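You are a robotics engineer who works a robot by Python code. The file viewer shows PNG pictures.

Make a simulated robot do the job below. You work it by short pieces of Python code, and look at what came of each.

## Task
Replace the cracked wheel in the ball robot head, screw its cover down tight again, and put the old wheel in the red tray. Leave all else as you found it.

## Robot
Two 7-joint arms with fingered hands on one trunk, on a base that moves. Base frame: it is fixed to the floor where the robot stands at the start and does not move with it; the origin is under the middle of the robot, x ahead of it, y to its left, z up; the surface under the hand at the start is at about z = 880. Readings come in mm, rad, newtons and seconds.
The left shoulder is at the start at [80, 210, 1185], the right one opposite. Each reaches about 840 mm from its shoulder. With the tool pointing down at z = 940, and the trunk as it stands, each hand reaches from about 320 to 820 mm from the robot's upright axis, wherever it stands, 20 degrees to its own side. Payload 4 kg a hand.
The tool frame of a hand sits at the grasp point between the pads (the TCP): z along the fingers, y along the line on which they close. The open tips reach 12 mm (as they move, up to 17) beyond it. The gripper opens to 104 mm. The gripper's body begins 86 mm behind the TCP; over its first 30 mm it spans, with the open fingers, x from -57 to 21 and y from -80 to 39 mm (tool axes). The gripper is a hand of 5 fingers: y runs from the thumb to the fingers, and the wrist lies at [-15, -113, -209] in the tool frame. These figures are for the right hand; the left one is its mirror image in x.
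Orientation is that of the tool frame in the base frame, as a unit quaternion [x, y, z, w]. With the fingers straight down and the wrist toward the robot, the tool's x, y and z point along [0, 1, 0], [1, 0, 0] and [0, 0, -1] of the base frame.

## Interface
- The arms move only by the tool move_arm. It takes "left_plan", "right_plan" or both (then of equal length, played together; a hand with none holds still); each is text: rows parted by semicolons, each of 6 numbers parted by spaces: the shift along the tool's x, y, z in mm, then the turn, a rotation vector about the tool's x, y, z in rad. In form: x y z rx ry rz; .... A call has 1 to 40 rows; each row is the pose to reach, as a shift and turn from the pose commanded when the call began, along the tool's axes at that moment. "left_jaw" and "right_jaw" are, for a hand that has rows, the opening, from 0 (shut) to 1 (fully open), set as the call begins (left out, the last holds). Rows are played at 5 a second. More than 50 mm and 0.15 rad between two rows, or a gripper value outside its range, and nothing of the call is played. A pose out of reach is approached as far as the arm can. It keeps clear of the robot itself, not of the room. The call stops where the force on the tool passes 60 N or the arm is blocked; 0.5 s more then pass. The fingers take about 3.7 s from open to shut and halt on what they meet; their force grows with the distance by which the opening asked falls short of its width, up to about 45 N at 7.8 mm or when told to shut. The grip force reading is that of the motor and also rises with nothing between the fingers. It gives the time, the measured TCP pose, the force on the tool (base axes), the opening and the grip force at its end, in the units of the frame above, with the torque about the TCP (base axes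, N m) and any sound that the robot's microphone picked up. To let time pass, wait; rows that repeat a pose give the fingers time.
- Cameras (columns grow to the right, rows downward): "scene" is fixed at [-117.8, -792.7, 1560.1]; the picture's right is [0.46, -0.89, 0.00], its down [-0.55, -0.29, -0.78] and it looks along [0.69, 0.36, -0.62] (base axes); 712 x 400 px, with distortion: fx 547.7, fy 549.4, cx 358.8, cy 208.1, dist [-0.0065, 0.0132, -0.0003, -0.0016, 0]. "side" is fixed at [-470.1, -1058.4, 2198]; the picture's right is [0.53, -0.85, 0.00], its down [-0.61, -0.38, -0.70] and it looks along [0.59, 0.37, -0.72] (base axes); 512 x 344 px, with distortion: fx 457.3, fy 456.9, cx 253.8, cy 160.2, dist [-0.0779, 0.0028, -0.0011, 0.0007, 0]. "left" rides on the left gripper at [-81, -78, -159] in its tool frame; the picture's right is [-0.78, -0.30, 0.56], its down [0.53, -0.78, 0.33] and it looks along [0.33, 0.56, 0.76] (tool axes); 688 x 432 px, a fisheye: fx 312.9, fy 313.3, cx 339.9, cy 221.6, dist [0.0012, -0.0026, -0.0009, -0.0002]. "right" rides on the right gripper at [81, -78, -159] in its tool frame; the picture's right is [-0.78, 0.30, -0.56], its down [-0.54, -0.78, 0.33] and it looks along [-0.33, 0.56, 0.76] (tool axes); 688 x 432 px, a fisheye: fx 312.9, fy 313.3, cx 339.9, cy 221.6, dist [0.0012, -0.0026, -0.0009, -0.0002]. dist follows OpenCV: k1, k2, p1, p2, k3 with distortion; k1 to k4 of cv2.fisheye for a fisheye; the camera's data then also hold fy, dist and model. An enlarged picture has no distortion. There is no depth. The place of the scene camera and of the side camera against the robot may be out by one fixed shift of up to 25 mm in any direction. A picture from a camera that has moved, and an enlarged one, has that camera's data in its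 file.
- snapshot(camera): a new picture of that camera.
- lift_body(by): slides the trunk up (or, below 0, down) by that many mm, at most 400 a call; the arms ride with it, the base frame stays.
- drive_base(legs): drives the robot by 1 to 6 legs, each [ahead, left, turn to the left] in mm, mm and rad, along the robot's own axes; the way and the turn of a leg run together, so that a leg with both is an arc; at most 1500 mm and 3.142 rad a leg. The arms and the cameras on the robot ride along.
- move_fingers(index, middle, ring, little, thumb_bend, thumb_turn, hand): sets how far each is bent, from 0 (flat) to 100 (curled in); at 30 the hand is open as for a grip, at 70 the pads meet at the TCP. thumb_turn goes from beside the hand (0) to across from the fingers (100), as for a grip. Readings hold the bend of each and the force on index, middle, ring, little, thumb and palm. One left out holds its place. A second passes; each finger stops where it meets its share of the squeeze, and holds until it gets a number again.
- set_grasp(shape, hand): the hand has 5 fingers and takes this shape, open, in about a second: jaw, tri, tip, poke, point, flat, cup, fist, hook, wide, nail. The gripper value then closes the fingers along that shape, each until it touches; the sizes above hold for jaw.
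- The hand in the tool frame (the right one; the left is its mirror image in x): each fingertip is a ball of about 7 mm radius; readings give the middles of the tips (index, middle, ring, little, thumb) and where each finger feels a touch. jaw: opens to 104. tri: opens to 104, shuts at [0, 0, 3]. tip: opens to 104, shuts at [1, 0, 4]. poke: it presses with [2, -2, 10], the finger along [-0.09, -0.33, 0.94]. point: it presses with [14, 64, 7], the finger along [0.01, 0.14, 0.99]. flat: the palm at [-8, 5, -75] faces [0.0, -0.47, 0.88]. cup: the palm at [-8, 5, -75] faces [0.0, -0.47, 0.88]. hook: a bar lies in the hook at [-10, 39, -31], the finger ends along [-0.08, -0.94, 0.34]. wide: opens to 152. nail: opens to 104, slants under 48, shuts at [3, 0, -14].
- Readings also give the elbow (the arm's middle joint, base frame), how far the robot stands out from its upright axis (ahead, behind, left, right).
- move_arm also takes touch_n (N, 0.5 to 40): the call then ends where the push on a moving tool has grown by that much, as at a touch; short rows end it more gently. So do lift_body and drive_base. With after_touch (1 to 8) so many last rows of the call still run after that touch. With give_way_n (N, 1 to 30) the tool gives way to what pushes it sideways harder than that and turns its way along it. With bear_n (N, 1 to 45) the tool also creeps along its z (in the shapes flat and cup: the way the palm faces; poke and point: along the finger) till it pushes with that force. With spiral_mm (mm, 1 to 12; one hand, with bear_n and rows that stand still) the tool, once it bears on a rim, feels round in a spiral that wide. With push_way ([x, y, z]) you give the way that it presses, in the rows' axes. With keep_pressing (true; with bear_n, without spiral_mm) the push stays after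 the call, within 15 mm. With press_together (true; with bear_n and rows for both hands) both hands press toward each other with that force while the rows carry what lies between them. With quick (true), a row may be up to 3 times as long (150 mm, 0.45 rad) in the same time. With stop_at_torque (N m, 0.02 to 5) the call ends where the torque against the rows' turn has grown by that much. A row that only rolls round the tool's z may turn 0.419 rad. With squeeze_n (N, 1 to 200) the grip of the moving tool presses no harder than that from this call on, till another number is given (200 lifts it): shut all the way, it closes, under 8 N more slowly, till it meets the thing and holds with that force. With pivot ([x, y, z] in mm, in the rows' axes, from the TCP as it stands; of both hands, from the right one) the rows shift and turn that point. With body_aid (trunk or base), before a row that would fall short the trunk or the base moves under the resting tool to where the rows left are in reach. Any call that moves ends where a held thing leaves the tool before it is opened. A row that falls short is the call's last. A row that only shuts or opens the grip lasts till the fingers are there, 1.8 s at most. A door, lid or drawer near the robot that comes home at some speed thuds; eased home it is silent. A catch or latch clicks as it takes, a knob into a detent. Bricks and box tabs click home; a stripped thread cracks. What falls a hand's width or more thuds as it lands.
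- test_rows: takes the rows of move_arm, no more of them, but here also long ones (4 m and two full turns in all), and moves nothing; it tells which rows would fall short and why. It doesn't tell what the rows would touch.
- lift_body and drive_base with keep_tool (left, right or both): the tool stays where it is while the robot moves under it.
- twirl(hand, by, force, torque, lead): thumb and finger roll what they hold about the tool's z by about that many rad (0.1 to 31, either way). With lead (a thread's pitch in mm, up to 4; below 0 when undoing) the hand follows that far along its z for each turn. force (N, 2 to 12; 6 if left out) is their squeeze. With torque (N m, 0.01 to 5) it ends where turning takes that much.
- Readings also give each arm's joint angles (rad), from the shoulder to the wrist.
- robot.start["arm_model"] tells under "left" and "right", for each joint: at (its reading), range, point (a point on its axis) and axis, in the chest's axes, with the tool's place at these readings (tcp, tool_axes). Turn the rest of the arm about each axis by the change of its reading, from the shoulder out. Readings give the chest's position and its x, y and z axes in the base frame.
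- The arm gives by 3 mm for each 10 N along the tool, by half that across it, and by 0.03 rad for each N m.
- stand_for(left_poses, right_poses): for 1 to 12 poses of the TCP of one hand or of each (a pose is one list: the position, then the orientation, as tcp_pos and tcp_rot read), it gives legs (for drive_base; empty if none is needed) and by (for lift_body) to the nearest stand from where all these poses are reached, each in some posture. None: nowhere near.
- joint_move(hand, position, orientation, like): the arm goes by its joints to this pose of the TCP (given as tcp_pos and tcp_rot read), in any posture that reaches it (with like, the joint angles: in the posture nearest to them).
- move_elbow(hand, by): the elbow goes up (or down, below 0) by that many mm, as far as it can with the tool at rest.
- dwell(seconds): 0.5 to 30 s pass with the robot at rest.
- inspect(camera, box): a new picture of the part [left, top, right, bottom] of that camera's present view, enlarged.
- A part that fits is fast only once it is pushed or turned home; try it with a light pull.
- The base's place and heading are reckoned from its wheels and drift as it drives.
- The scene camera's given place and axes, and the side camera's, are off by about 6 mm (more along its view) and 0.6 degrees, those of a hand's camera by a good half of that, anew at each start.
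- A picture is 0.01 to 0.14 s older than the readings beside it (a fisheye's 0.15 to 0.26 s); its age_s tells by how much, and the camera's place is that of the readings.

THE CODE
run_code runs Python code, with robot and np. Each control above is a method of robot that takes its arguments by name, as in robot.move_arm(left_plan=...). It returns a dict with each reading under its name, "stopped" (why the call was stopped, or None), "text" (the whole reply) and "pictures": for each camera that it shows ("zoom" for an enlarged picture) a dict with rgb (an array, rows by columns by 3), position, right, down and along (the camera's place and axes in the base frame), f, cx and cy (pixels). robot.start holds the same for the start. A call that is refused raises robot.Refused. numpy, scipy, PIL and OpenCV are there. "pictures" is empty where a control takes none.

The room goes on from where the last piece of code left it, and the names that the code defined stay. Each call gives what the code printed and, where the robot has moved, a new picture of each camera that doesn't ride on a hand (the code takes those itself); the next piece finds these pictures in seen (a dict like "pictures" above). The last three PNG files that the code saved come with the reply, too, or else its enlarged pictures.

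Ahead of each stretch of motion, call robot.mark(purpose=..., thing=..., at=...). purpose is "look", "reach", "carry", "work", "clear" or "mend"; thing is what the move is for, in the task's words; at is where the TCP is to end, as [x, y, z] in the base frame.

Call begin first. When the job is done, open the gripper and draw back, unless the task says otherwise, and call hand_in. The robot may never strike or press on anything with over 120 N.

Request:
begin()

```text
The code runs in /workdir/runs/start0.
t: 0.0
left_tcp_pos: [554.0, -8.0, 1142.6]
left_tcp_rot: [0.707, 0.707, 0.001, -0.001]
left_force: [-0.5, -0.4, 1.0]
left_ft_torque: [0.02, 0.0, -0.02]
left_gripper_width: 103.6
left_grasp_force: 0.0
left_shape: jaw
left_bend: [30.0, 30.0, 30.0, 30.0, 30.0, 97.0]
left_finger forces: [0.1, 0.0, 0.0, 0.1, 0.1, 0.1]
left_fingertips: [[-6.1, 57.6, 3.4], [10.5, 58.4, 3.3], [28.1, 59.5, 0.5], [42.4, 57.4, -19.5], [0.1, -58.9, 2.2]]
left_joint angles: [-0.55, 1.285, 0.061, 1.351, -0.4, -2.014, 0.227]
left_elbow: [321.6, 63.1, 1081.2]
right_tcp_pos: [231.2, -663.8, 1084.2]
right_tcp_rot: [0.707, 0.707, 0.0, -0.001]
right_force: [0.6, 0.7, -0.4]
right_ft_torque: [-0.02, -0.01, 0.01]
right_gripper_width: 103.7
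right_grasp_force: 0.0
right_shape: jaw
right_bend: [30.0, 30.0, 30.0, 30.0, 30.0, 97.0]
right_finger forces: [0.0, 0.0, 0.0, 0.0, 0.0, 0.0]
right_fingertips: [[5.7, 57.9, 3.0], [-10.7, 58.6, 3.8], [-27.4, 58.7, 0.1], [-43.2, 57.6, -19.1], [0.0, -59.5, 2.7]]
right_joint angles: [1.747, 1.279, -0.459, 1.161, 1.246, -1.941, -0.817]
right_elbow: [20.9, -483.1, 1081.6]
trunk travel left (down, up): [-560.0, 280.0]
robot x, y, heading: [-1.4, 0.1, 0.001]
stands out: [630.0, 270.0, 296.0, 728.0]
chest position: [1.0, -3.8, 1184.3]
chest axes: [[1.0, 0.0, -0.0019], [0.0, 1.0, 0.0022], [0.0019, -0.0022, 1.0]]
at 0 s; pictures: scene, side
```

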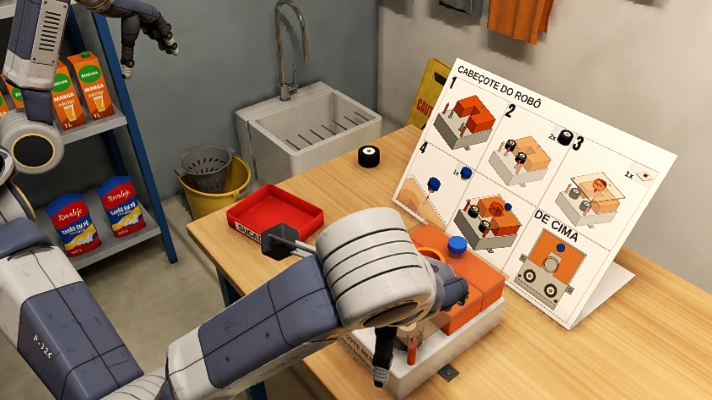

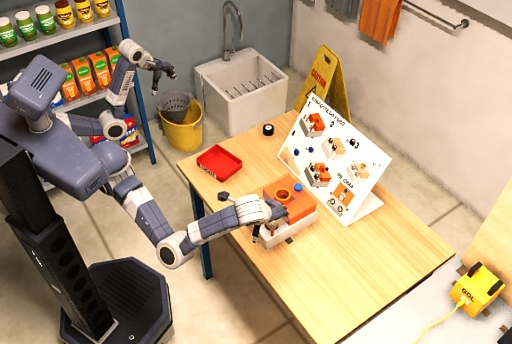

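```python
from PIL import Image
print(robot.start.keys())
def save(p,name):
    Image.fromarray(np.array(p['rgb']).astype(np.uint8)).save(name)
r=robot.inspect(camera='scene',box=[390,50,690,330]); save(r['pictures']['zoom'],'a.png'); print(r['pictures']['zoom']['rgb'].shape)
r=robot.snapshot(camera='right'); save(r['pictures']['right'],'b.png'); print({k:v for k,v in r['pictures']['right'].items() if k!='rgb'})
r=robot.snapshot(camera='left'); save(r['pictures']['left'],'c.png')
print(robot.start['arm_model'])
```

```text
dict_keys(['stopped', 'text', 't', 'left_tcp_pos', 'left_tcp_rot', 'left_force', 'left_ft_torque', 'left_gripper_width', 'left_grasp_force', 'left_shape', 'left_bend', 'left_finger forces', 'left_fingertips', 'left_joint angles', 'left_elbow', 'right_tcp_pos', 'right_tcp_rot', 'right_force', 'right_ft_torque', 'right_gripper_width', 'right_grasp_force', 'right_shape', 'right_bend', 'right_finger forces', 'right_fingertips', 'right_joint angles', 'right_elbow', 'trunk travel left (down, up)', 'robot x, y, heading', 'stands out', 'chest position', 'chest axes', 'pictures', 'arm_model'])
(398, 712, 3)
{'position': array([ 153. , -581.9, 1243.2]), 'right': array([ 0.2972, -0.7765,  0.5556]), 'down': array([-0.7771, -0.5348, -0.3319]), 'along': array([ 0.555 , -0.3331, -0.7623]), 'f': 312.9, 'cx': 339.9, 'cy': 221.6, 'fy': 313.3, 'dist': array([ 0.0012, -0.0026, -0.0009, -0.0002]), 'model': 'fisheye', 'age_s': 0.189}
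{'left': {'at': [-0.55013, 1.28439, 0.06178, 1.35036, -0.4002, -2.01359, 0.22654], 'range': [[-1.8675, 1.8675], [-1.15192, 2.16421], [-2.56563, 2.56563], [0.03491, 2.56563], [-2.86234, 2.86234], [-2.00713, 2.00713], [-3.00197, 3.00197]], 'point': [[77.6, 212.7, 69.8], [77.8, 212.6, -0.2], [151.4, 167.4, -25.4], [317.8, 63.8, -103.4], [345.6, 54.0, -9.8], [436.0, 13.1, 168.4], [478.3, 13.0, 112.6]], 'axis': [[-0.0019, 0.0022, 1.0], [-0.5229, -0.8524, 0.0009], [-0.8182, 0.5022, 0.2799], [-0.5071, -0.8598, 0.0602], [-0.4432, 0.2002, -0.8738], [-0.1791, -0.9749, -0.1325], [-0.6037, 0.0025, 0.7972]], 'slides': [False, False, False, False, False, False, False], 'tcp': [550.0, -2.5, -40.5], 'tool_axes': [[-0.0001, 1.0, -0.0032], [1.0, 0.0001, 0.0024], [0.0024, -0.0032, -1.0]]}, 'right': {'at': [1.74638, 1.27968, -0.45832, 1.16099, 1.24582, -1.94046, -0.81734], 'range': [[-1.8675, 1.8675], [-1.15192, 2.16421], [-2.56563, 2.56563], [0.03491, 2.56563], [-2.86234, 2.86234], [-2.00713, 2.00713], [-3.00197, 3.00197]], 'point': [[77.6, -207.3, 70.7], [77.8, -207.4, 0.7], [62.8, -292.3, -25.0], [19.9, -484.0, -102.1], [54.0, -534.3, -25.2], [113.2, -672.6, 112.6], [155.5, -672.8, 56.8]], 'axis': [[0.0019, -0.0022, -1.0], [-0.9846, 0.1748, -0.0022], [-0.1669, -0.9438, -0.2854], [-0.906, 0.0326, 0.422], [0.2903, -0.6778, 0.6755], [-0.5813, -0.6857, -0.4382], [0.604, -0.0027, -0.797]], 'slides': [False, False, False, False, False, False, False], 'tcp': [227.2, -658.3, -96.3], 'tool_axes': [[0.0, 1.0, -0.0034], [1.0, 0.0, 0.0027], [0.0027, -0.0034, -1.0]]}}
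at 0 s; pictures: a.png, b.png, c.png
```

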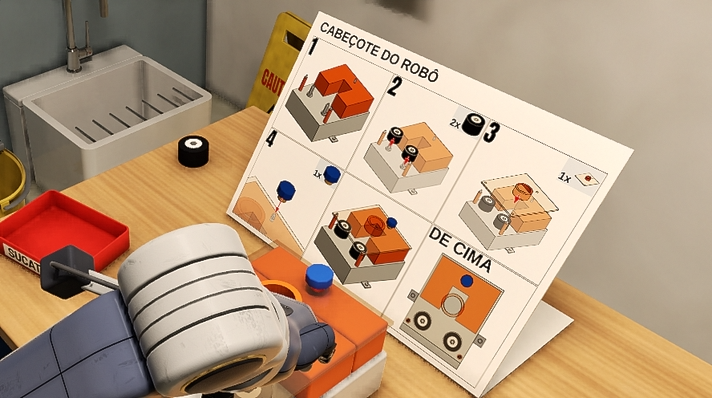

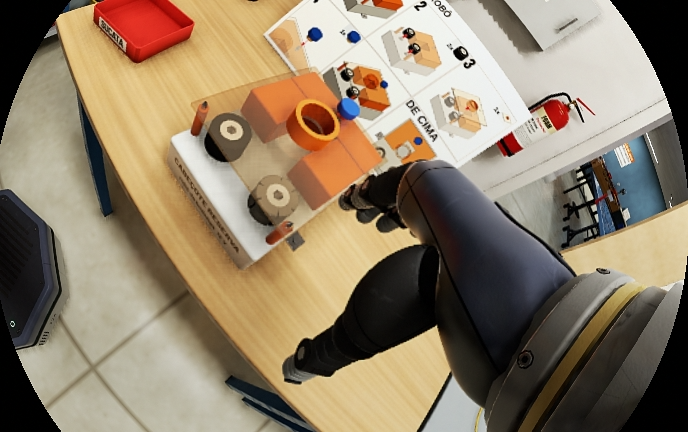

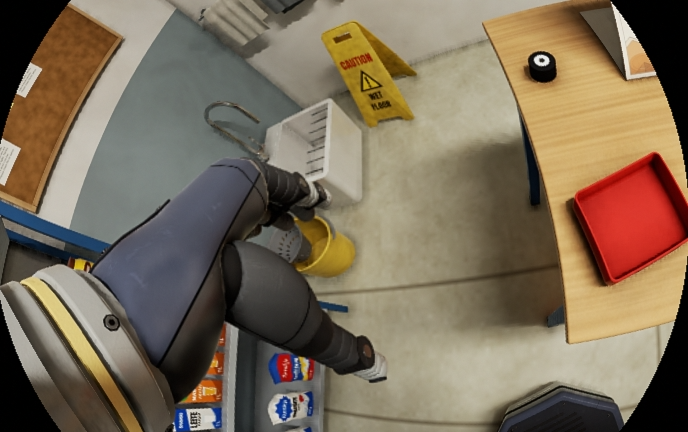

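```python
S0=robot.start['pictures']
R0=robot.snapshot(camera='right')['pictures']['right']
L0=robot.snapshot(camera='left')['pictures']['left']
def zoom(cam,box,name=None):
    p=robot.inspect(camera=cam,box=box)['pictures']['zoom']
    if name: save(p,name)
    return p
Z1=zoom('right',[160,60,400,280],'a.png'); print({k:v for k,v in Z1.items() if k!='rgb'},Z1['rgb'].shape)
Z2=zoom('scene',[425,70,560,200],'b.png')
Z3=zoom('scene',[500,140,670,320],'c.png')
```

```text
{'position': array([ 153. , -581.9, 1243.2]), 'right': array([ 0.2972, -0.7765,  0.5556]), 'down': array([-0.7771, -0.5348, -0.3319]), 'along': array([ 0.555 , -0.3331, -0.7623]), 'f': 732.3, 'cx': 531.1, 'cy': 504.2, 'age_s': 0.189} (688, 688, 3)
at 0 s; pictures: a.png, b.png, c.png
```

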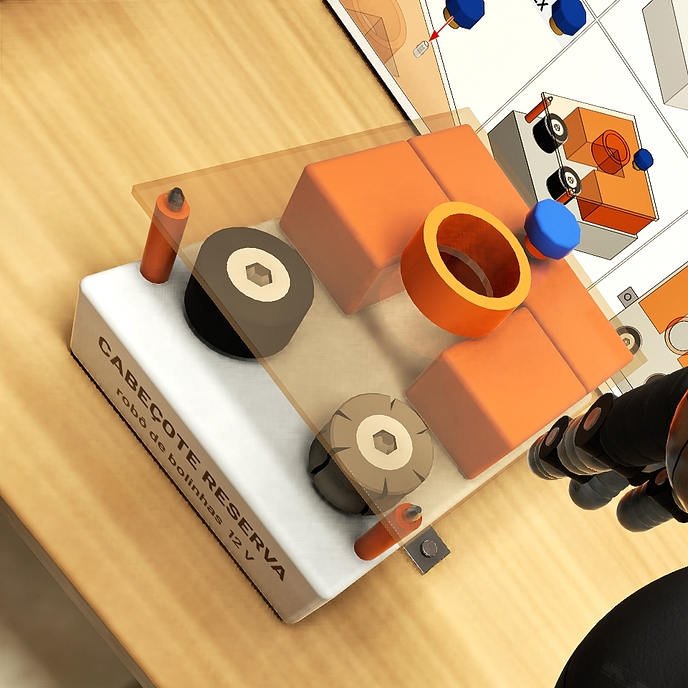

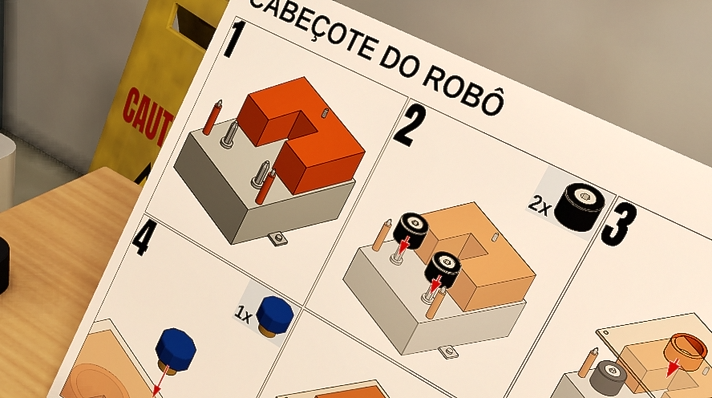

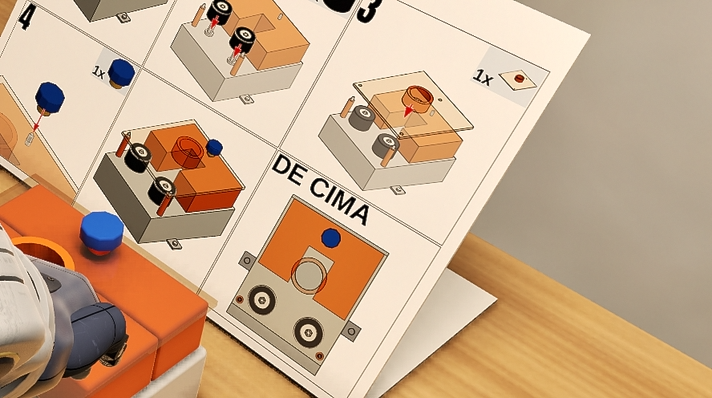

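```python
Za=zoom('scene',[432,85,510,155],'a.png')
Zb=zoom('scene',[395,150,485,230],'b.png')
Zc=zoom('right',[280,80,380,160],'c.png')
```

```text
at 0 s; pictures: a.png, b.png, c.png
```

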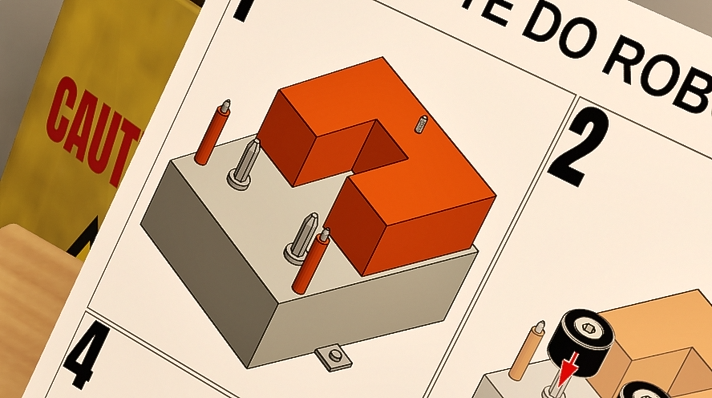

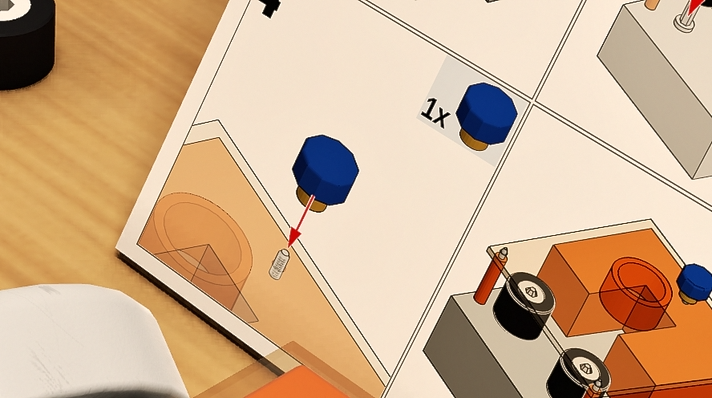

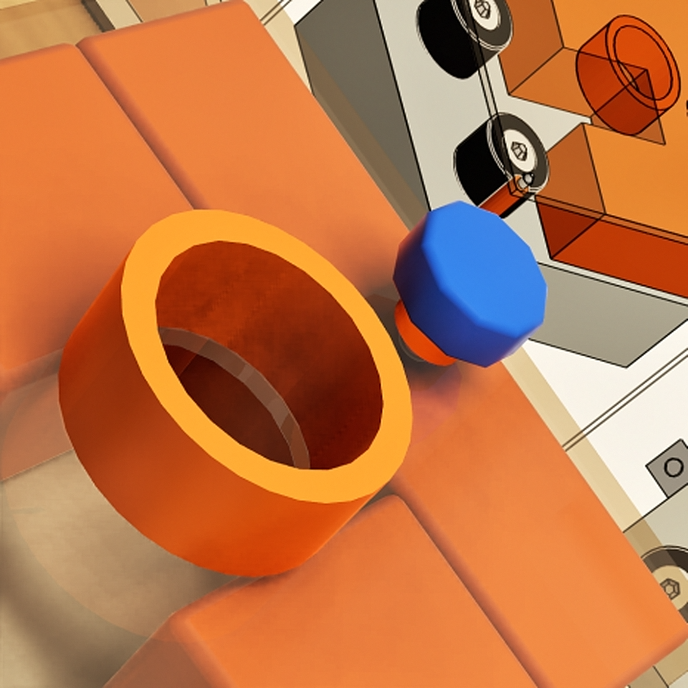

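```python
Zd=zoom('right',[235,165,320,255],'a.png')
Ze=zoom('right',[180,85,265,170],'b.png')
Zf=zoom('left',[505,30,580,105],'c.png')
```

```text
at 0 s; pictures: a.png, b.png, c.png
```

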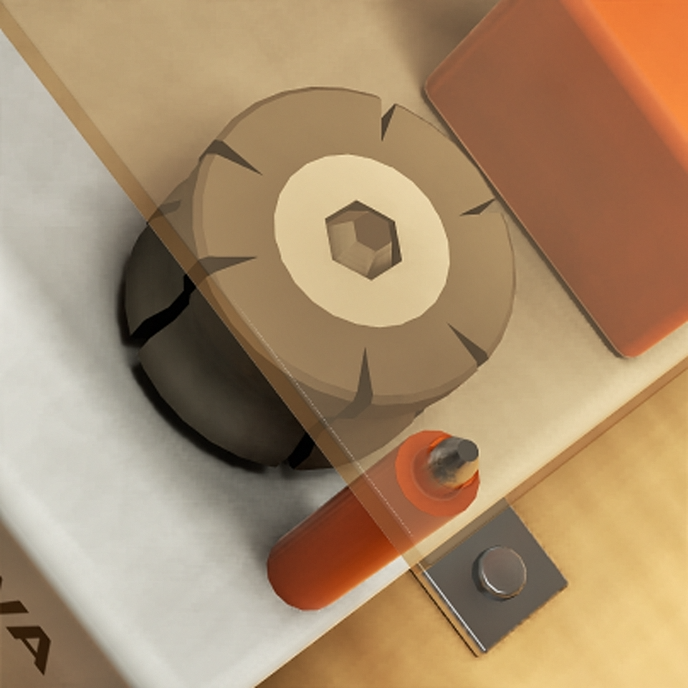

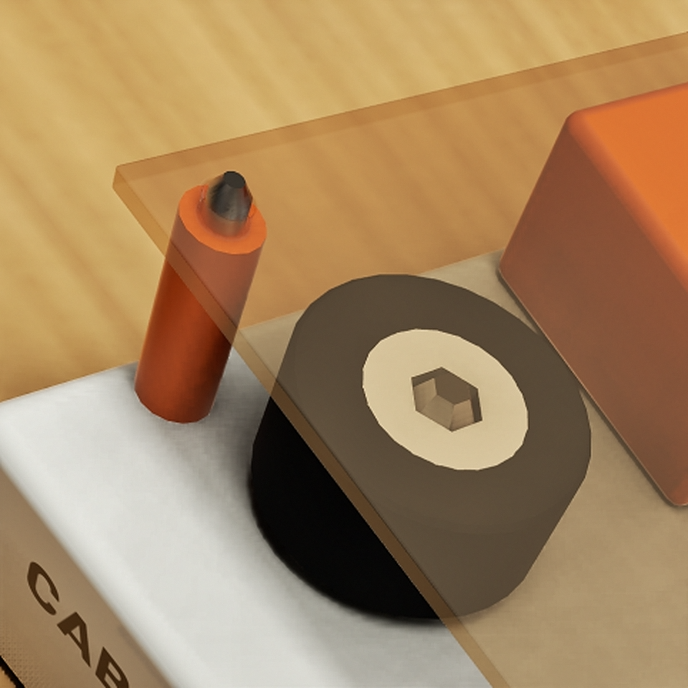

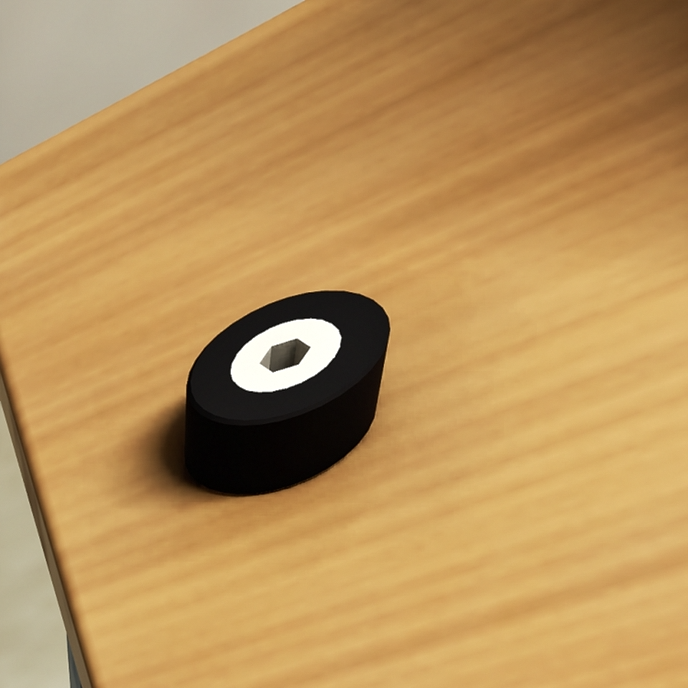

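```python
Zg=zoom('side',[240,165,330,255],'a.png')
Zh=zoom('scene',[330,220,520,400],'b.png')
Zi=zoom('side',[170,100,330,200],'c.png')
```

```text
at 0 s; pictures: a.png, b.png, c.png
```

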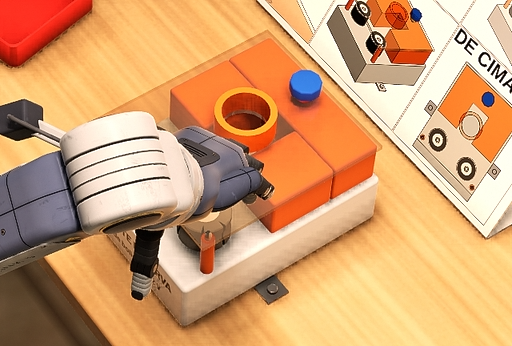

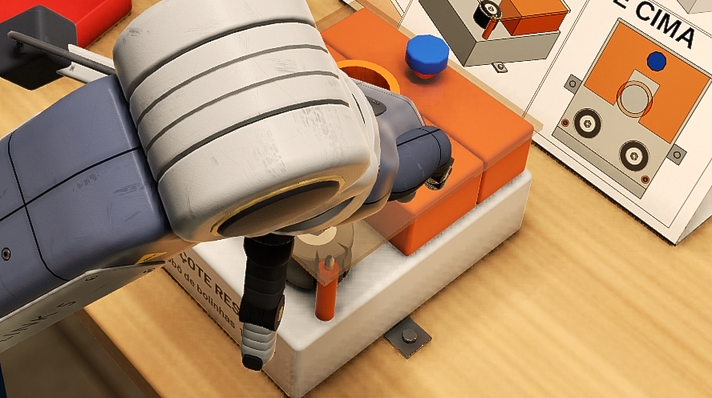

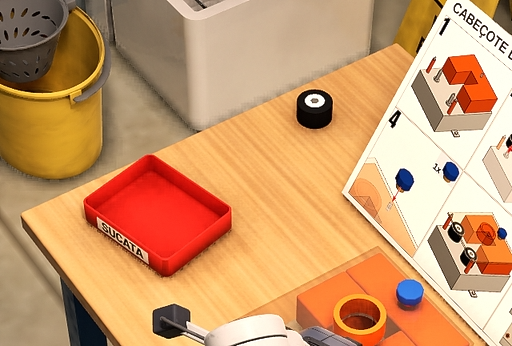

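```python
import cv2
from scipy.spatial.transform import Rotation as Rot
np.set_printoptions(precision=2,suppress=True,linewidth=160)
def camR(p):
    R=np.array([p['right'],p['down'],p['along']],float).T
    U,_,Vt=np.linalg.svd(R); return U@Vt
def Kof(p): return np.array([[p['f'],0,p['cx']],[0,p.get('fy',p['f']),p['cy']],[0,0,1.]])
def ray(p,u,v):
    K=Kof(p); pt=np.array([[[u,v]]],float)
    if p.get('model')=='fisheye': n=cv2.fisheye.undistortPoints(pt,K,np.array(p['dist'],float))[0,0]
    elif 'dist' in p: n=cv2.undistortPoints(pt,K,np.array(p['dist'],float))[0,0]
    else: n=np.array([(u-K[0,2])/K[0,0],(v-K[1,2])/K[1,1]])
    d=camR(p)@np.array([n[0],n[1],1.]); return np.array(p['position'],float),d/np.linalg.norm(d)
def proj(p,X):
    X=np.atleast_2d(np.array(X,float)); c=(X-np.array(p['position']))@camR(p); K=Kof(p)
    if p.get('model')=='fisheye': return cv2.fisheye.projectPoints(c[None],np.zeros(3),np.zeros(3),K,np.array(p['dist'],float))[0][0]
    d=np.array(p['dist'],float) if 'dist' in p else np.zeros(5)
    return cv2.projectPoints(c,np.zeros(3),np.zeros(3),K,d)[0][:,0]
def onz(p,u,v,z):
    o,d=ray(p,u,v); return o+d*(z-o[2])/d[2]
def tri(*obs):
    A=np.zeros((3,3));b=np.zeros(3);rs=[]
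    for p,u,v in obs:
        o,d=ray(p,u,v); M=np.eye(3)-np.outer(d,d);A+=M;b+=M@o;rs.append((o,M))
    X=np.linalg.solve(A,b); return X,np.array([np.linalg.norm(M@(X-o)) for o,M in rs])
for n,p in [('Zg',Zg),('Zh',Zh),('Zf',Zf),('scene',S0['scene']),('side',S0['side'])]: print(n,{k:v for k,v in p.items() if k!='rgb'})
print('nut top',tri((Zc,484,270),(Zg,306,81),(Zh,427,49)))
print('ring top',tri((Zc,267,355),(Zg,246,109)))
print('pinR tip',tri((Zd,466,449),(Zg,208,233),(Zh,330,258)))
print('bolt',tri((Zd,503,572),(Zg,272,288),(Zh,409,335)))
print('base corner bottom',tri((Z1,291,624),(Zg,183,327)))
print('spare top',tri((Zf,285,355),(Zi,315,100),(S0['scene'],369,151)))
print('oldwheel',tri((Zd,364,240),(Zh,316,229)))
```

```text
Zg {'position': array([ -470.1, -1058.4,  2198. ]), 'right': array([ 0.53, -0.85,  0.  ]), 'down': array([-0.61, -0.38, -0.7 ]), 'along': array([ 0.59,  0.37, -0.72]), 'f': 1743.7, 'cx': 136.3, 'cy': -18.5, 'age_s': 0.064}
Zh {'position': array([-117.8, -792.7, 1560.1]), 'right': array([ 0.46, -0.89,  0.  ]), 'down': array([-0.55, -0.29, -0.78]), 'along': array([ 0.69,  0.36, -0.62]), 'f': 1211.6, 'cx': 208.9, 'cy': -26.4, 'age_s': 0.076}
Zf {'position': array([ 476.6,  -89.7, 1300.9]), 'right': array([-0.3 , -0.78, -0.56]), 'down': array([-0.78,  0.54, -0.33]), 'along': array([ 0.55,  0.33, -0.76]), 'f': 1230.9, 'cx': -758.0, 'cy': 1187.2, 'age_s': 0.22}
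scene {'position': array([-117.8, -792.7, 1560.1]), 'right': array([ 0.46, -0.89,  0.  ]), 'down': array([-0.55, -0.29, -0.78]), 'along': array([ 0.69,  0.36, -0.62]), 'f': 547.7, 'cx': 358.8, 'cy': 208.1, 'fy': 549.4, 'dist': array([-0.01,  0.01, -0.  , -0.  ,  0.  ]), 'model': 'radial', 'age_s': 0.076}
side {'position': array([ -470.1, -1058.4,  2198. ]), 'right': array([ 0.53, -0.85,  0.  ]), 'down': array([-0.61, -0.38, -0.7 ]), 'along': array([ 0.59,  0.37, -0.72]), 'f': 457.3, 'cx': 253.8, 'cy': 160.2, 'fy': 456.9, 'dist': array([-0.08,  0.  , -0.  ,  0.  ,  0.  ]), 'model': 'radial', 'age_s': 0.064}
nut top (array([ 482.89, -640.25, 1012.16]), array([3.56, 3.54, 3.01]))
ring top (array([ 419.92, -611.43, 1016.36]), array([3.7, 3.7]))
pinR tip (array([ 301.22, -645.88,  999.24]), array([3.51, 2.87, 5.16]))
bolt (array([ 345.75, -688.44,  896.35]), array([4.26, 2.41, 5.22]))
base corner bottom (array([ 268.37, -639.86,  896.66]), array([0.77, 0.77]))
spare top (array([ 782.92, -344.81,  919.92]), array([4.66, 3.6 , 4.5 ]))
oldwheel (array([ 338.37, -625.87,  970.71]), array([3.64, 3.64]))
at 0 s; pictures: none, as the robot has not moved
```

```python
np.set_printoptions(precision=3,suppress=True,linewidth=160)
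sc,sd=S0['scene'],S0['side']
print('table FL corner', onz(L0,567,343,880), onz(R0,55,19,880), onz(sc,186,226,880), onz(sd,177,163,880), tri((sc,186,226),(sd,177,163),(L0,567,343)))
print('table BL corner', onz(L0,483,23,880), onz(sc,410,125,880))
print('table FR', onz(sd,321,345,880),'BR',onz(sd,456,253,880))
print('front edge R0', onz(R0,150,215,880), onz(R0,300,410,880))
print('head base bottom', onz(Z1,291,624,880), onz(Z1,69,347,880))
a=onz(Z1,291,624,880);b=onz(Z1,69,347,880); print(np.linalg.norm(b-a), np.degrees(np.arctan2(*(b-a)[[1,0]]))-90)
print('tray L0 top corners', [onz(L0,u,v,908) for u,v in [(573,197),(657,153),(607,285)]])
print('tray side', [onz(Zi,u,v,908) for u,v in [(84,202),(150,153),(232,208),(164,258)]])
print('sheet bottom', onz(sc,392,201,880), onz(sc,569,330,880), onz(sc,635,275,880),' R0',onz(R0,264,36,880))
print('sheet top', tri((sc,457,58),(sd,310,92)), tri((sc,677,154),(sd,391,158)))
print('spare',onz(Zf,285,355,910))
for z in (985,990,995): print('pins',onz(Zd,466,449,z),onz(Ze,233,180,z))
```

```text
table FL corner [ 440.842 -127.937  880.   ] [ 427.697 -129.069  880.   ] [ 434.903 -130.878  880.   ] [ 440.078 -119.42   880.   ] (array([ 439.043, -125.47 ,  879.373]), array([3.733, 5.321, 3.068]))
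table BL corner [ 994.116 -371.295  880.   ] [ 983.391 -358.152  880.   ]
table FR [  84.069 -940.443  880.   ] BR [  611.023 -1192.088   880.   ]
front edge R0 [ 270.006 -512.131  880.   ] [ 144.47  -781.201  880.   ]
head base bottom [ 273.136 -642.264  880.   ] [ 339.262 -487.159  880.   ]
168.61197726154933 -23.089988133267795
tray L0 top corners [array([ 588.536, -227.378,  908.   ]), array([ 561.244, -377.784,  908.   ]), array([ 473.732, -201.134,  908.   ])]
tray side [array([ 477.828, -190.467,  908.   ]), array([ 593.137, -208.487,  908.   ]), array([ 567.004, -351.184,  908.   ]), array([ 454.03 , -328.189,  908.   ])]
sheet bottom [ 687.845 -446.713  880.   ] [ 519.482 -829.373  880.   ] [ 694.311 -907.294  880.   ]  R0 [ 682.59  -447.908  880.   ]
sheet top (array([ 808.418, -505.656, 1151.068]), array([4.912, 4.912])) (array([ 632.199, -884.698, 1157.168]), array([0.721, 0.721]))
spare [ 796.833 -354.936  910.   ]
pins [ 305.926 -647.636  985.   ] [ 369.129 -503.112  985.   ]
pins [ 302.965 -646.363  990.   ] [ 364.943 -504.637  990.   ]
pins [ 300.003 -645.091  995.   ] [ 360.758 -506.163  995.   ]
at 0 s; pictures: none, as the robot has not moved
```

```python
Zj=zoom('scene',[380,305,470,385],'a.png')
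Zk=zoom('scene',[415,220,510,320],'b.png')
Zl=zoom('side',[258,172,322,215],'c.png')
```

```text
at 0 s; pictures: a.png, b.png, c.png
```

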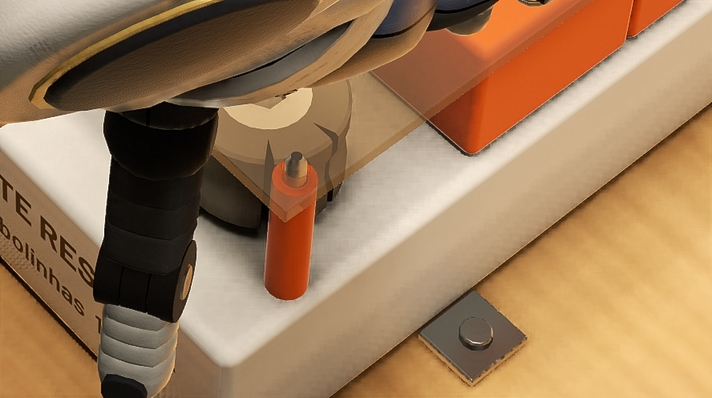

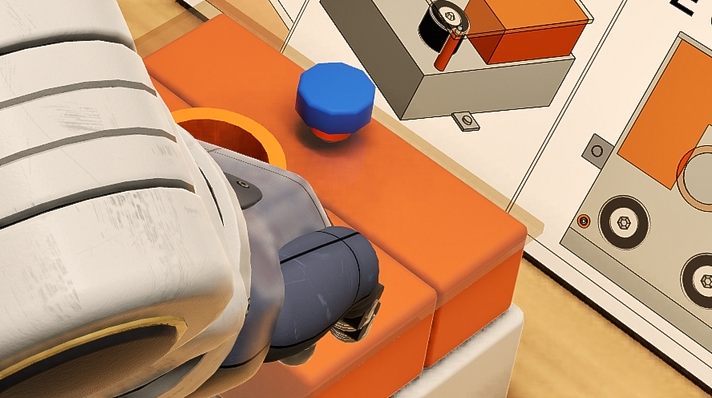

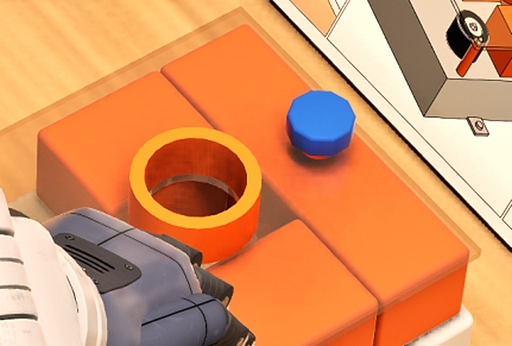

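```python
Zm=zoom('side',[248,208,312,251],'a.png')
Zn=zoom('scene',[505,222,595,315],'b.png')
Zo=zoom('right',[365,110,440,180],'c.png')
```

```text
at 0 s; pictures: a.png, b.png, c.png
```

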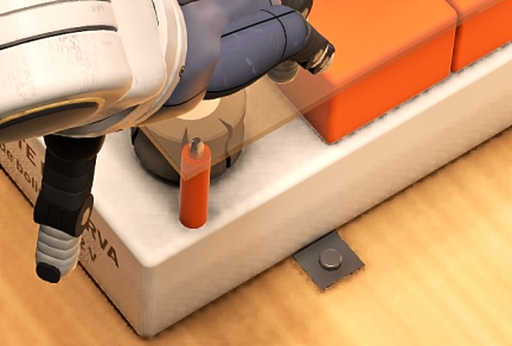

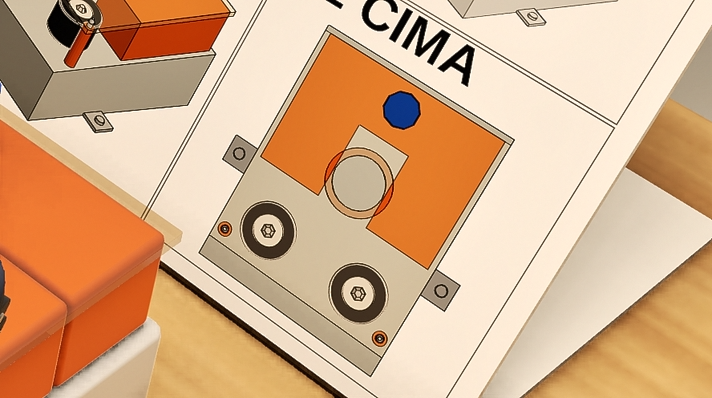

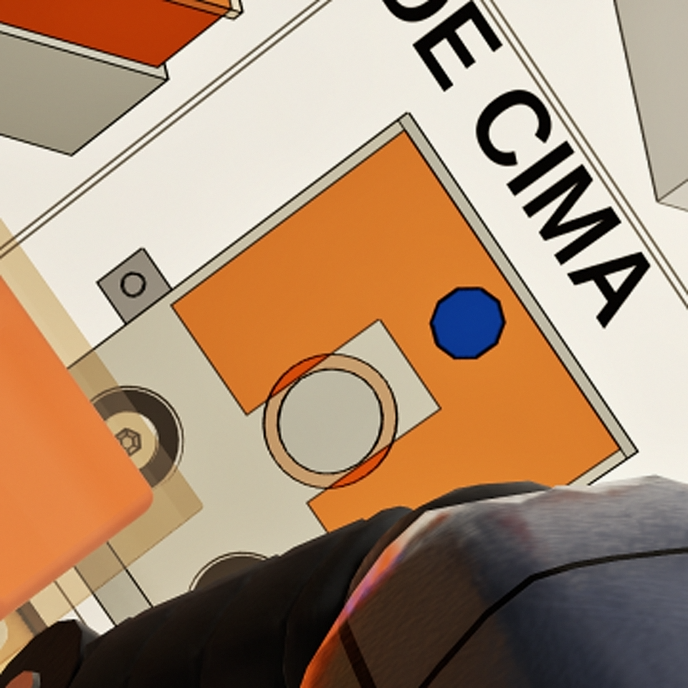

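```python
from scipy.optimize import least_squares
def corr(p,c):
    q=dict(p); R=camR(p); q['position']=np.array(p['position'],float)+R@c[:3]; R2=R@Rot.from_rotvec(c[3:]).as_matrix()
    q['right'],q['down'],q['along']=R2.T; return q
OBS=[('nut','right',Zc,484,270),('nut','scene',Zk,336,88),('nut','side',Zl,321,116),
('ring','right',Zc,267,355),('ring','side',Zl,195,175),
('pinR','right',Zd,466,449),('pinR','scene',Zj,296,156),('pinR','side',Zm,196,141),
('bolt','right',Zd,503,572),('bolt','scene',Zj,476,331),('bolt','side',Zm,330,258),
('tabA','right',Zd,568,585),('tabA','scene',Zj,527,338),('tabA','side',Zm,365,264),
('tabB','right',Zd,484,652),('tabB','scene',Zj,472,380),('tabB','side',Zm,322,290),
('blkFRb','right',Zd,624,360),('blkFRb','scene',Zj,470,157),('blkFRb','side',Zm,331,144),
('covFR','right',Zd,420,564),('covFR','scene',Zj,286,212),
('covBR','right',Zo,203,510),('covBR','scene',Zk,544,227),('covBR','side',Zl,481,251),
('covBL','right',Z1,472,107),('covBL','side',Zl,241,7),
('baseFRb','right',Z1,291,624),('baseFRb','side',Zm,146,339),
('blkFLt','right',Ze,570,114),('blkFLt','side',Zl,38,132),
('spare','left',Zf,285,355),('spare','side',Zi,315,100),('spare','scene',sc,369,151),
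('tFL','left',L0,567,343),('tFL','right',R0,55,19),('tFL','scene',sc,186,226),('tFL','side',Zi,21,213),
('tBL','left',L0,483,23),('tBL','side',Zi,397,43),('tBL','scene',Z2,105,168),
('shL','right',R0,264,36),('shL','scene',Zb,116,249),('shL','side',Zi,342,193),
]
def BA(OBS,extra=None):
    names=sorted({o[0] for o in OBS}); cams=['right','left','scene','side']
    X0=[tri(*[(o[2],o[3],o[4]) for o in OBS if o[0]==n])[0] for n in names]
    def un(x):
        C={c:x[6*i:6*i+6] for i,c in enumerate(cams)}; sh=x[24:27]; P={n:x[27+3*i:30+3*i] for i,n in enumerate(names)}; return C,sh,P
    def res(x):
        C,sh,P=un(x); r=[]
        for n,c,p,u,v in OBS:
            q=corr(p,C[c]); o,d=ray(q,u,v)
            if c in('scene','side'): o=o+sh
            w=P[n]-o; r+=list((w-d*(w@d))/np.linalg.norm(w)*p['f']/1.5)
        for c in cams:
            s=(3.5,0.006) if c in('left','right') else (6,0.012)
            r+=list(C[c][:3]/s[0])+list(C[c][3:]/s[1])
        r+=list(sh/14)
        if extra: r+=extra(P)
        return np.array(r)
    s=least_squares(res,np.r_[np.zeros(27),np.ravel(X0)],x_scale='jac'); return un(s.x),s
(C,sh,P),s=BA(OBS,lambda P:[(P['tFL'][2]-P['baseFRb'][2])/1,(P['tBL'][2]-P['baseFRb'][2])/1,(P['baseFRb'][2]-880)/4,(P['covFR'][2]-P['covBR'][2])/.5,(P['covBL'][2]-P['covBR'][2])/.5])
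print(s.cost,C,sh)
a=np.arctan2(*(P['covBR']-P['covFR'])[[1,0]]); print(np.degrees(a))
T=np.array([[np.cos(a),np.sin(a),0],[-np.sin(a),np.cos(a),0],[0,0,1]])
for n in P: print(n,P[n],T@P[n])
```

```text
12.252433512935154 {'right': array([ 2.081, -1.598,  2.284,  0.002, -0.002,  0.002]), 'left': array([ 0.597,  3.09 , -0.01 , -0.004,  0.   ,  0.003]), 'scene': array([-1.652,  1.341, -0.573, -0.002,  0.009,  0.009]), 'side': array([ 0.066, -1.681, -1.257, -0.004,  0.008, -0.   ])} [-8.681  5.364  7.53 ]
-23.98303247842417
baseFRb [ 275.75  -641.97   881.215] [ 512.883 -474.463  881.215]
blkFLt [ 430.19  -531.634  983.909] [ 609.141 -310.878  983.909]
blkFRb [ 366.04  -676.701  940.89 ] [ 609.494 -469.496  940.89 ]
bolt [ 350.433 -689.497  885.76 ] [ 600.436 -487.531  885.76 ]
covBL [ 538.3   -574.165  990.233] [ 725.205 -305.794  990.233]
covBR [ 469.203 -728.715  990.033] [ 724.892 -475.087  990.033]
covFR [ 288.649 -648.391  989.855] [ 527.278 -475.087  989.855]
nut [ 484.114 -641.893 1009.601] [ 703.226 -389.7   1009.601]
pinR [ 302.959 -645.676  995.307] [ 539.248 -466.789  995.307]
ring [ 422.353 -613.989 1013.032] [ 635.456 -389.309 1013.032]
shL [ 679.314 -450.485  887.453] [ 803.773 -135.475  887.453]
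spare [ 785.648 -347.097  915.046] [858.903   2.209 915.046]
tBL [ 983.722 -365.343  881.202] [1047.293   66.048  881.202]
tFL [ 436.233 -125.396  881.081] [449.54   62.744 881.081]
tabA [ 357.32  -703.032  882.345] [ 612.23  -497.098  882.345]
tabB [ 336.409 -693.541  882.462] [ 589.266 -496.925  882.462]
at 0 s; pictures: none, as the robot has not moved
```

```python
def cp(p,c):
    q=corr(p,C[c])
    if c in('scene','side'): q['position']=q['position']+sh
    return q
def circ(pts):
    pts=np.array(pts)[:,:2]; A=np.c_[2*pts,np.ones(len(pts))]; x=np.linalg.lstsq(A,(pts**2).sum(1),rcond=None)[0]; r=np.sqrt(x[2]+x[0]**2+x[1]**2); return x[:2],r,np.abs(np.linalg.norm(pts-x[:2],axis=1)-r).max()
zd,ze,zc,zj,zf=cp(Zd,'right'),cp(Ze,'right'),cp(Zc,'right'),cp(Zj,'scene'),cp(Zf,'left')
for z in (970,974,978,982):
    print(z,'wR',T@onz(zd,364,240,z),'wL',T@onz(ze,447,399,z))
    c1=circ([T@onz(zj,u,v,z) for u,v in[(224,108),(240,123),(268,129),(298,121),(313,100)]]); c2=circ([T@onz(zd,u,v,z) for u,v in[(274,222),(345,154),(420,187),(450,260),(380,327),(300,290)]]); print('  hub',c1,c2)
z=978
print('wheel',circ([T@onz(zd,u,v,z) for u,v in[(330,87),(240,116),(470,160),(516,270),(465,375),(400,402),(290,380),(195,220)]]))
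print('ring out',circ([T@onz(zc,u,v,1013) for u,v in[(200,209),(122,290),(200,448),(340,503),(412,420),(335,265)]]))
print('ring in',circ([T@onz(zc,u,v,1013) for u,v in[(220,241),(156,300),(210,420),(325,470),(384,400)]]))
print('nut',circ([T@onz(cp(Zk,'scene'),u,v,1009) for u,v in[(297,92),(303,73),(322,62),(347,63),(367,72),(375,88)]]))
print('nut low', [T@onz(cp(Zk,'scene'),337,134,z) for z in (993,996,999)])
print('spare',circ([onz(zf,u,v,913) for u,v in[(187,385),(235,422),(330,397),(390,325),(340,291),(245,316)]]))
print('spare bottom',circ([onz(zf,u,v,881) for u,v in[(185,465),(200,487),(240,495),(300,484),(350,453),(374,420)]]))
print('block',[T@onz(cp(Z1,'right'),u,v,985) for u,v in[(309,166),(382,268),(442,351),(530,450),(525,307),(635,358),(470,123)]])
hx=[T@onz(zd,u,v,978) for u,v in [(357,201),(394,220),(402,260),(370,280),(332,261),(325,221)]]; hx=np.array(hx); d=hx-hx.mean(0); print('hex old',np.linalg.norm(d,axis=1),np.degrees(np.arctan2(d[:,1],d[:,0]))%60)
hx=[T@onz(zf,u,v,913) for u,v in [(273,344),(298,338),(310,349),(297,367),(271,373),(260,362)]]; hx=np.array(hx); d=hx-hx.mean(0); print('hex new',np.linalg.norm(d,axis=1),np.degrees(np.arctan2(d[:,1],d[:,0]))%60)
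print('tray',[T@tri((cp(L0,'left'),*a_),(cp(Zi,'side'),*b_))[0] for a_,b_ in[((573,197),(150,153)),((657,153),(232,208)),((607,285),(84,202))]])
```

```text
970 wR [ 562.973 -434.181  970.   ] wL [ 562.622 -344.551  970.   ]
  hub (array([ 562.613, -431.703]), np.float64(13.323743883570542), np.float64(0.21085779812605665)) (array([ 562.998, -434.132]), np.float64(13.347358993427045), np.float64(0.1332278955969457))
974 wR [ 560.29  -434.699  974.   ] wL [ 559.945 -346.382  974.   ]
  hub (array([ 560.199, -433.974]), np.float64(13.234463605961842), np.float64(0.20944487375425602)) (array([ 560.315, -434.651]), np.float64(13.15189774175555), np.float64(0.13127688108802893))
978 wR [ 557.608 -435.218  978.   ] wL [ 557.267 -348.213  978.   ]
  hub (array([ 557.785, -436.246]), np.float64(13.145183328345427), np.float64(0.20803194937418112)) (array([ 557.633, -435.171]), np.float64(12.956436490095468), np.float64(0.1293258665664645))
982 wR [ 554.925 -435.736  982.   ] wL [ 554.59  -350.044  982.   ]
  hub (array([ 555.371, -438.518]), np.float64(13.055903050731168), np.float64(0.20661902498815188)) (array([ 554.95, -435.69]), np.float64(12.760975238433641), np.float64(0.12737485204991827))
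wheel (array([ 556.887, -435.301]), np.float64(23.49051215232999), np.float64(0.669650975456662))
ring out (array([ 636.733, -389.764]), np.float64(28.364510032116584), np.float64(0.3266717075096679))
ring in (array([ 636.688, -389.853]), np.float64(22.130640521263697), np.float64(0.09467753399625067))
nut (array([ 704.734, -388.757]), np.float64(15.036536217854069), np.float64(0.6996869420637388))
nut low [array([ 699.818, -395.894,  993.   ]), array([ 697.218, -397.854,  996.   ]), array([ 694.618, -399.813,  999.   ])]
spare (array([ 787.06 , -348.115]), np.float64(23.60094141405778), np.float64(0.4372922673032207))
spare bottom (array([ 789.059, -349.759]), np.float64(24.310518089808184), np.float64(0.3250196928766371))
block [array([ 609.602, -312.04 ,  985.   ]), array([ 608.823, -367.681,  985.   ]), array([ 608.475, -414.021,  985.   ]), array([ 616.494, -475.144,  985.   ]), array([ 673.077, -414.316,  985.   ]), array([ 724.07 , -469.402,  985.   ]), array([ 724.994, -310.541,  985.   ])]
hex old [5.909 6.094 5.961 5.882 6.105 5.874] [59.166  1.949  1.988 58.974  1.39   2.341]
hex new [6.603 6.267 5.934 6.613 6.297 5.908] [13.104 18.019 14.851 13.906 17.002 15.446]
tray [array([622.037,  33.902, 917.556]), array([ 654.813, -108.192,  920.714]), array([511.26 ,   9.864, 911.862])]
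at 0 s; pictures: none, as the robot has not moved
```

```python
def Ryaw(deg):
    a=np.radians(deg); y=np.array([np.cos(a),np.sin(a),0]); z=np.array([0,0,-1.]); return np.c_[np.cross(y,z),y,z]
AM=robot.start['arm_model']
def fk(h,q,full=False):
    m=AM[h]; R=np.eye(3); t=np.zeros(3); pts=[]
    for i in range(7):
        p=np.array(m['point'][i]); ax=np.array(m['axis'][i]); ax=ax/np.linalg.norm(ax); pts.append(R@p+t)
        Ri=Rot.from_rotvec(ax*(q[i]-m['at'][i])).as_matrix(); t=t+R@(p-Ri@p); R=R@Ri
    out=(R@np.array(m['tcp'])+t, R@np.array(m['tool_axes']).T)
    return out+(pts,) if full else out
def ik(h,pos,Rm,q0=None):
    rg=np.array(AM[h]['range']); mid=rg.mean(1); hw=(rg[:,1]-rg[:,0])/2
    q0=np.array([0,1.2,0,1.2,0,-1.5,0.]) if q0 is None else q0
    def f(q):
        p,R=fk(h,q); return np.r_[p-pos,300*Rot.from_matrix(R@Rm.T).as_rotvec(),1.0*((q-mid)/hw)**3]
    s=least_squares(f,np.clip(q0,rg[:,0]+.01,rg[:,1]-.01),bounds=(rg[:,0],rg[:,1])); return s.x,np.linalg.norm(s.fun[:6]),fk(h,s.x,True)[2][3]
st=np.array([120,-260,0])
jobs=[('right','nut',[704,-390,1003],40),('right','nutup',[704,-390,1060],40),('right','park',[640,-580,894],30),('right','ring',[637,-390,1002],0),('right','hold',[620,-680,1050],0),
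('left','wheel',[560,-435,963],-45),('left','wheelup',[560,-435,1040],-45),('left','tray',[583,-50,905],-10),('left','spare',[859,2,899],-30),('left','spare',[859,2,899],30),('left','spareup',[859,2,1000],-30),('left','keep',[509,218,1143],24),('right','keep',[481,-512,1084],24)]
for h,n,p,y in jobs:
    q,e,el=ik(h,np.array(p)-st-[0,0,1184],Ryaw(y)); print(h,n,y,q.round(2),round(e,1),(el+st+[0,0,1184]).round())
```

```text
right nut 40 [ 0.67  1.36 -1.22  1.42  1.33 -1.23 -0.04] 0.0 [ 414. -665. 1117.]
right nutup 40 [ 0.65  1.48 -1.15  1.38  1.41 -1.32 -0.02] 0.0 [ 424. -662. 1151.]
right park 30 [ 1.21  0.98 -1.22  1.53  1.19 -1.24 -0.4 ] 0.0 [ 268. -703. 1012.]
right ring 0 [ 0.72  1.53 -1.44  1.84  0.99 -1.42  1.12] 0.0 [ 410. -680. 1170.]
right hold 0 [-0.17  1.7   1.43  1.59 -1.07 -1.6  -1.39] 0.0 [ 488. -397. 1221.]
left wheel -45 [-0.07  1.34 -1.36  1.48  0.89 -1.27  0.74] 0.0 [ 490.  -50. 1112.]
left wheelup -45 [-0.09  1.52 -1.28  1.45  1.05 -1.37  0.72] 0.0 [ 497.  -56. 1162.]
left tray -10 [ 1.17  1.16 -1.61  2.01  0.78 -1.2   0.69] 0.0 [ 286.  214. 1063.]
left spare -30 [ 0.28  1.31 -0.53  0.29  0.94 -1.07 -0.77] 0.0 [ 470.   41. 1091.]
left spare 30 [-0.21  1.22  0.82  0.61 -0.97 -1.04  0.35] 0.0 [ 466. -120. 1068.]
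left spareup -30 [ 0.31  1.47 -0.64  0.36  1.03 -1.23 -0.65] 0.0 [ 477.   55. 1138.]
left keep 24 [-0.08  1.87  1.16  1.76 -1.32 -1.72 -1.23] 0.0 [ 484.  -90. 1265.]
right keep 24 [ 1.46  1.44 -0.95  2.19  1.64 -1.54  0.3 ] 0.0 [ 215. -763. 1133.]
at 0 s; pictures: none, as the robot has not moved
```

```python
A0=a
def t2b(p): return T.T@np.array(p,float)
def b2t(p): return T@np.array(p,float)
d=t2b([150,-250,0])[:2]-np.array(robot.start['robot x, y, heading'][:2]); th=A0
k=2*np.sin(th/2)/th; c,s_=np.cos(-th/2),np.sin(-th/2); leg=np.array([[c,-s_],[s_,c]])@d/k
print(leg,th)
robot.mark(purpose='reach',thing='thumb nut of the cover on the ball robot head',at=list(robot.start['right_tcp_pos']))
last=robot.drive_base(legs=[[float(leg[0]),float(leg[1]),float(th)]],keep_tool='right')
print(last['text'])
R1=robot.snapshot(camera='right')['pictures']['right'];save(R1,'a.png')
L1=robot.snapshot(camera='left')['pictures']['left'];save(L1,'b.png')
```

```text
[  96.881 -277.538] -0.41858288136123767
t: 6.2
left_tcp_pos: [544.1, -512.8, 1142.2]
left_tcp_rot: [0.836, 0.549, 0.001, -0.002]
left_force: [-0.4, 0.3, 0.6]
left_ft_torque: [0.01, 0.01, -0.01]
left_gripper_width: 103.6
left_grasp_force: 0.0
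left_shape: jaw
left_bend: [30.0, 30.0, 30.0, 30.0, 30.0, 97.0]
left_finger forces: [0.0, 0.0, 0.0, 0.1, 0.0, 0.1]
left_fingertips: [[-6.1, 57.6, 3.4], [10.5, 58.4, 3.3], [28.1, 59.5, 0.5], [42.4, 57.4, -19.5], [0.1, -58.9, 2.2]]
left_joint angles: [-0.552, 1.285, 0.059, 1.349, -0.401, -2.014, 0.229]
left_elbow: [355.1, -357.6, 1080.1]
right_tcp_pos: [236.0, -658.2, 1084.5]
right_tcp_rot: [0.706, 0.709, 0.002, -0.001]
right_force: [-0.4, 0.2, -0.7]
right_ft_torque: [-0.02, -0.01, 0.02]
right_gripper_width: 103.7
right_grasp_force: 0.1
right_shape: jaw
right_bend: [30.0, 30.0, 30.0, 30.0, 30.0, 97.0]
right_finger forces: [0.1, 0.0, 0.1, 0.1, 0.0, 0.1]
right_fingertips: [[5.7, 57.9, 3.0], [-10.7, 58.6, 3.8], [-27.4, 58.7, 0.1], [-43.2, 57.6, -19.1], [0.0, -59.5, 2.7]]
right_joint angles: [1.307, 1.164, -0.627, 2.274, 1.573, -1.936, 0.305]
right_elbow: [-20.5, -775.0, 1051.7]
trunk travel left (down, up): [-560.0, 280.0]
robot x, y, heading: [36.3, -283.8, -0.41]
stands out: [631.0, 270.0, 296.0, 550.0]
chest position: [40.5, -288.4, 1185.9]
chest axes: [[0.9168, -0.3993, -0.0026], [0.3993, 0.9168, 0.0021], [0.0015, -0.0029, 1.0]]
at 6 s; pictures: scene, side, a.png, b.png
```

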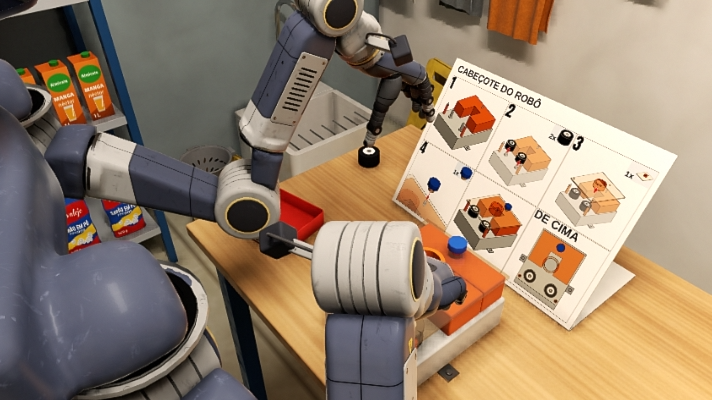

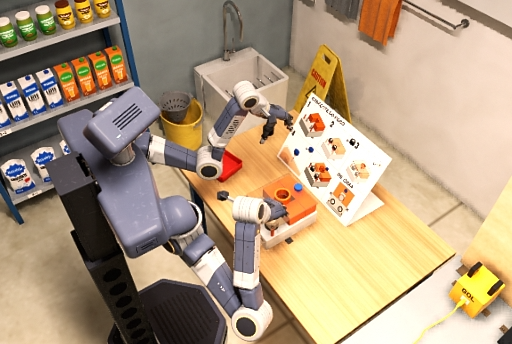

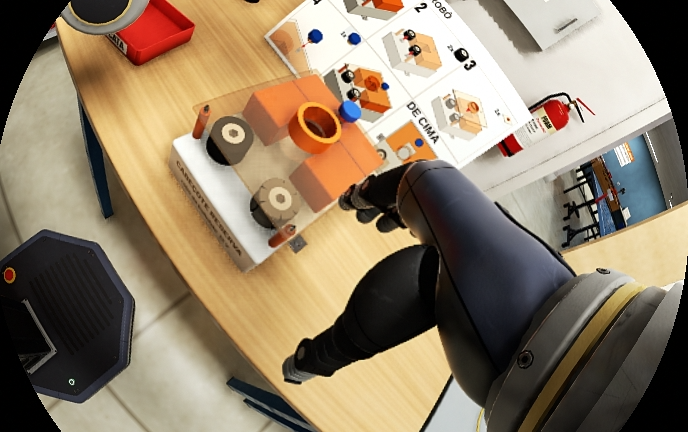

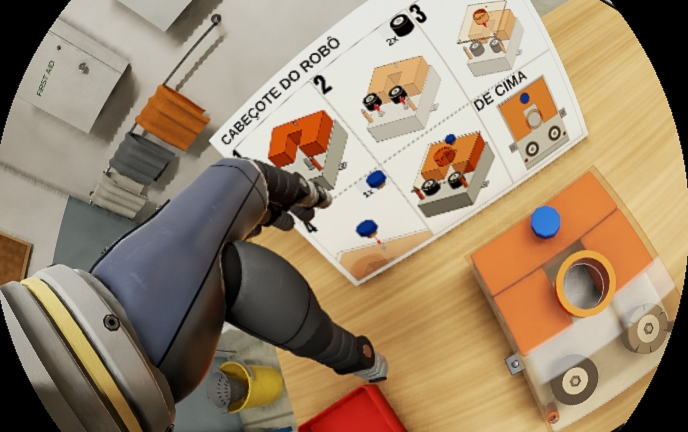

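```python
La=zoom('left',[515,195,625,320],'a.png')
Lb=zoom('left',[540,295,675,430],'b.png')
Lc=zoom('left',[345,205,405,265],'c.png')
```

```text
at 6 s; pictures: a.png, b.png, c.png
```

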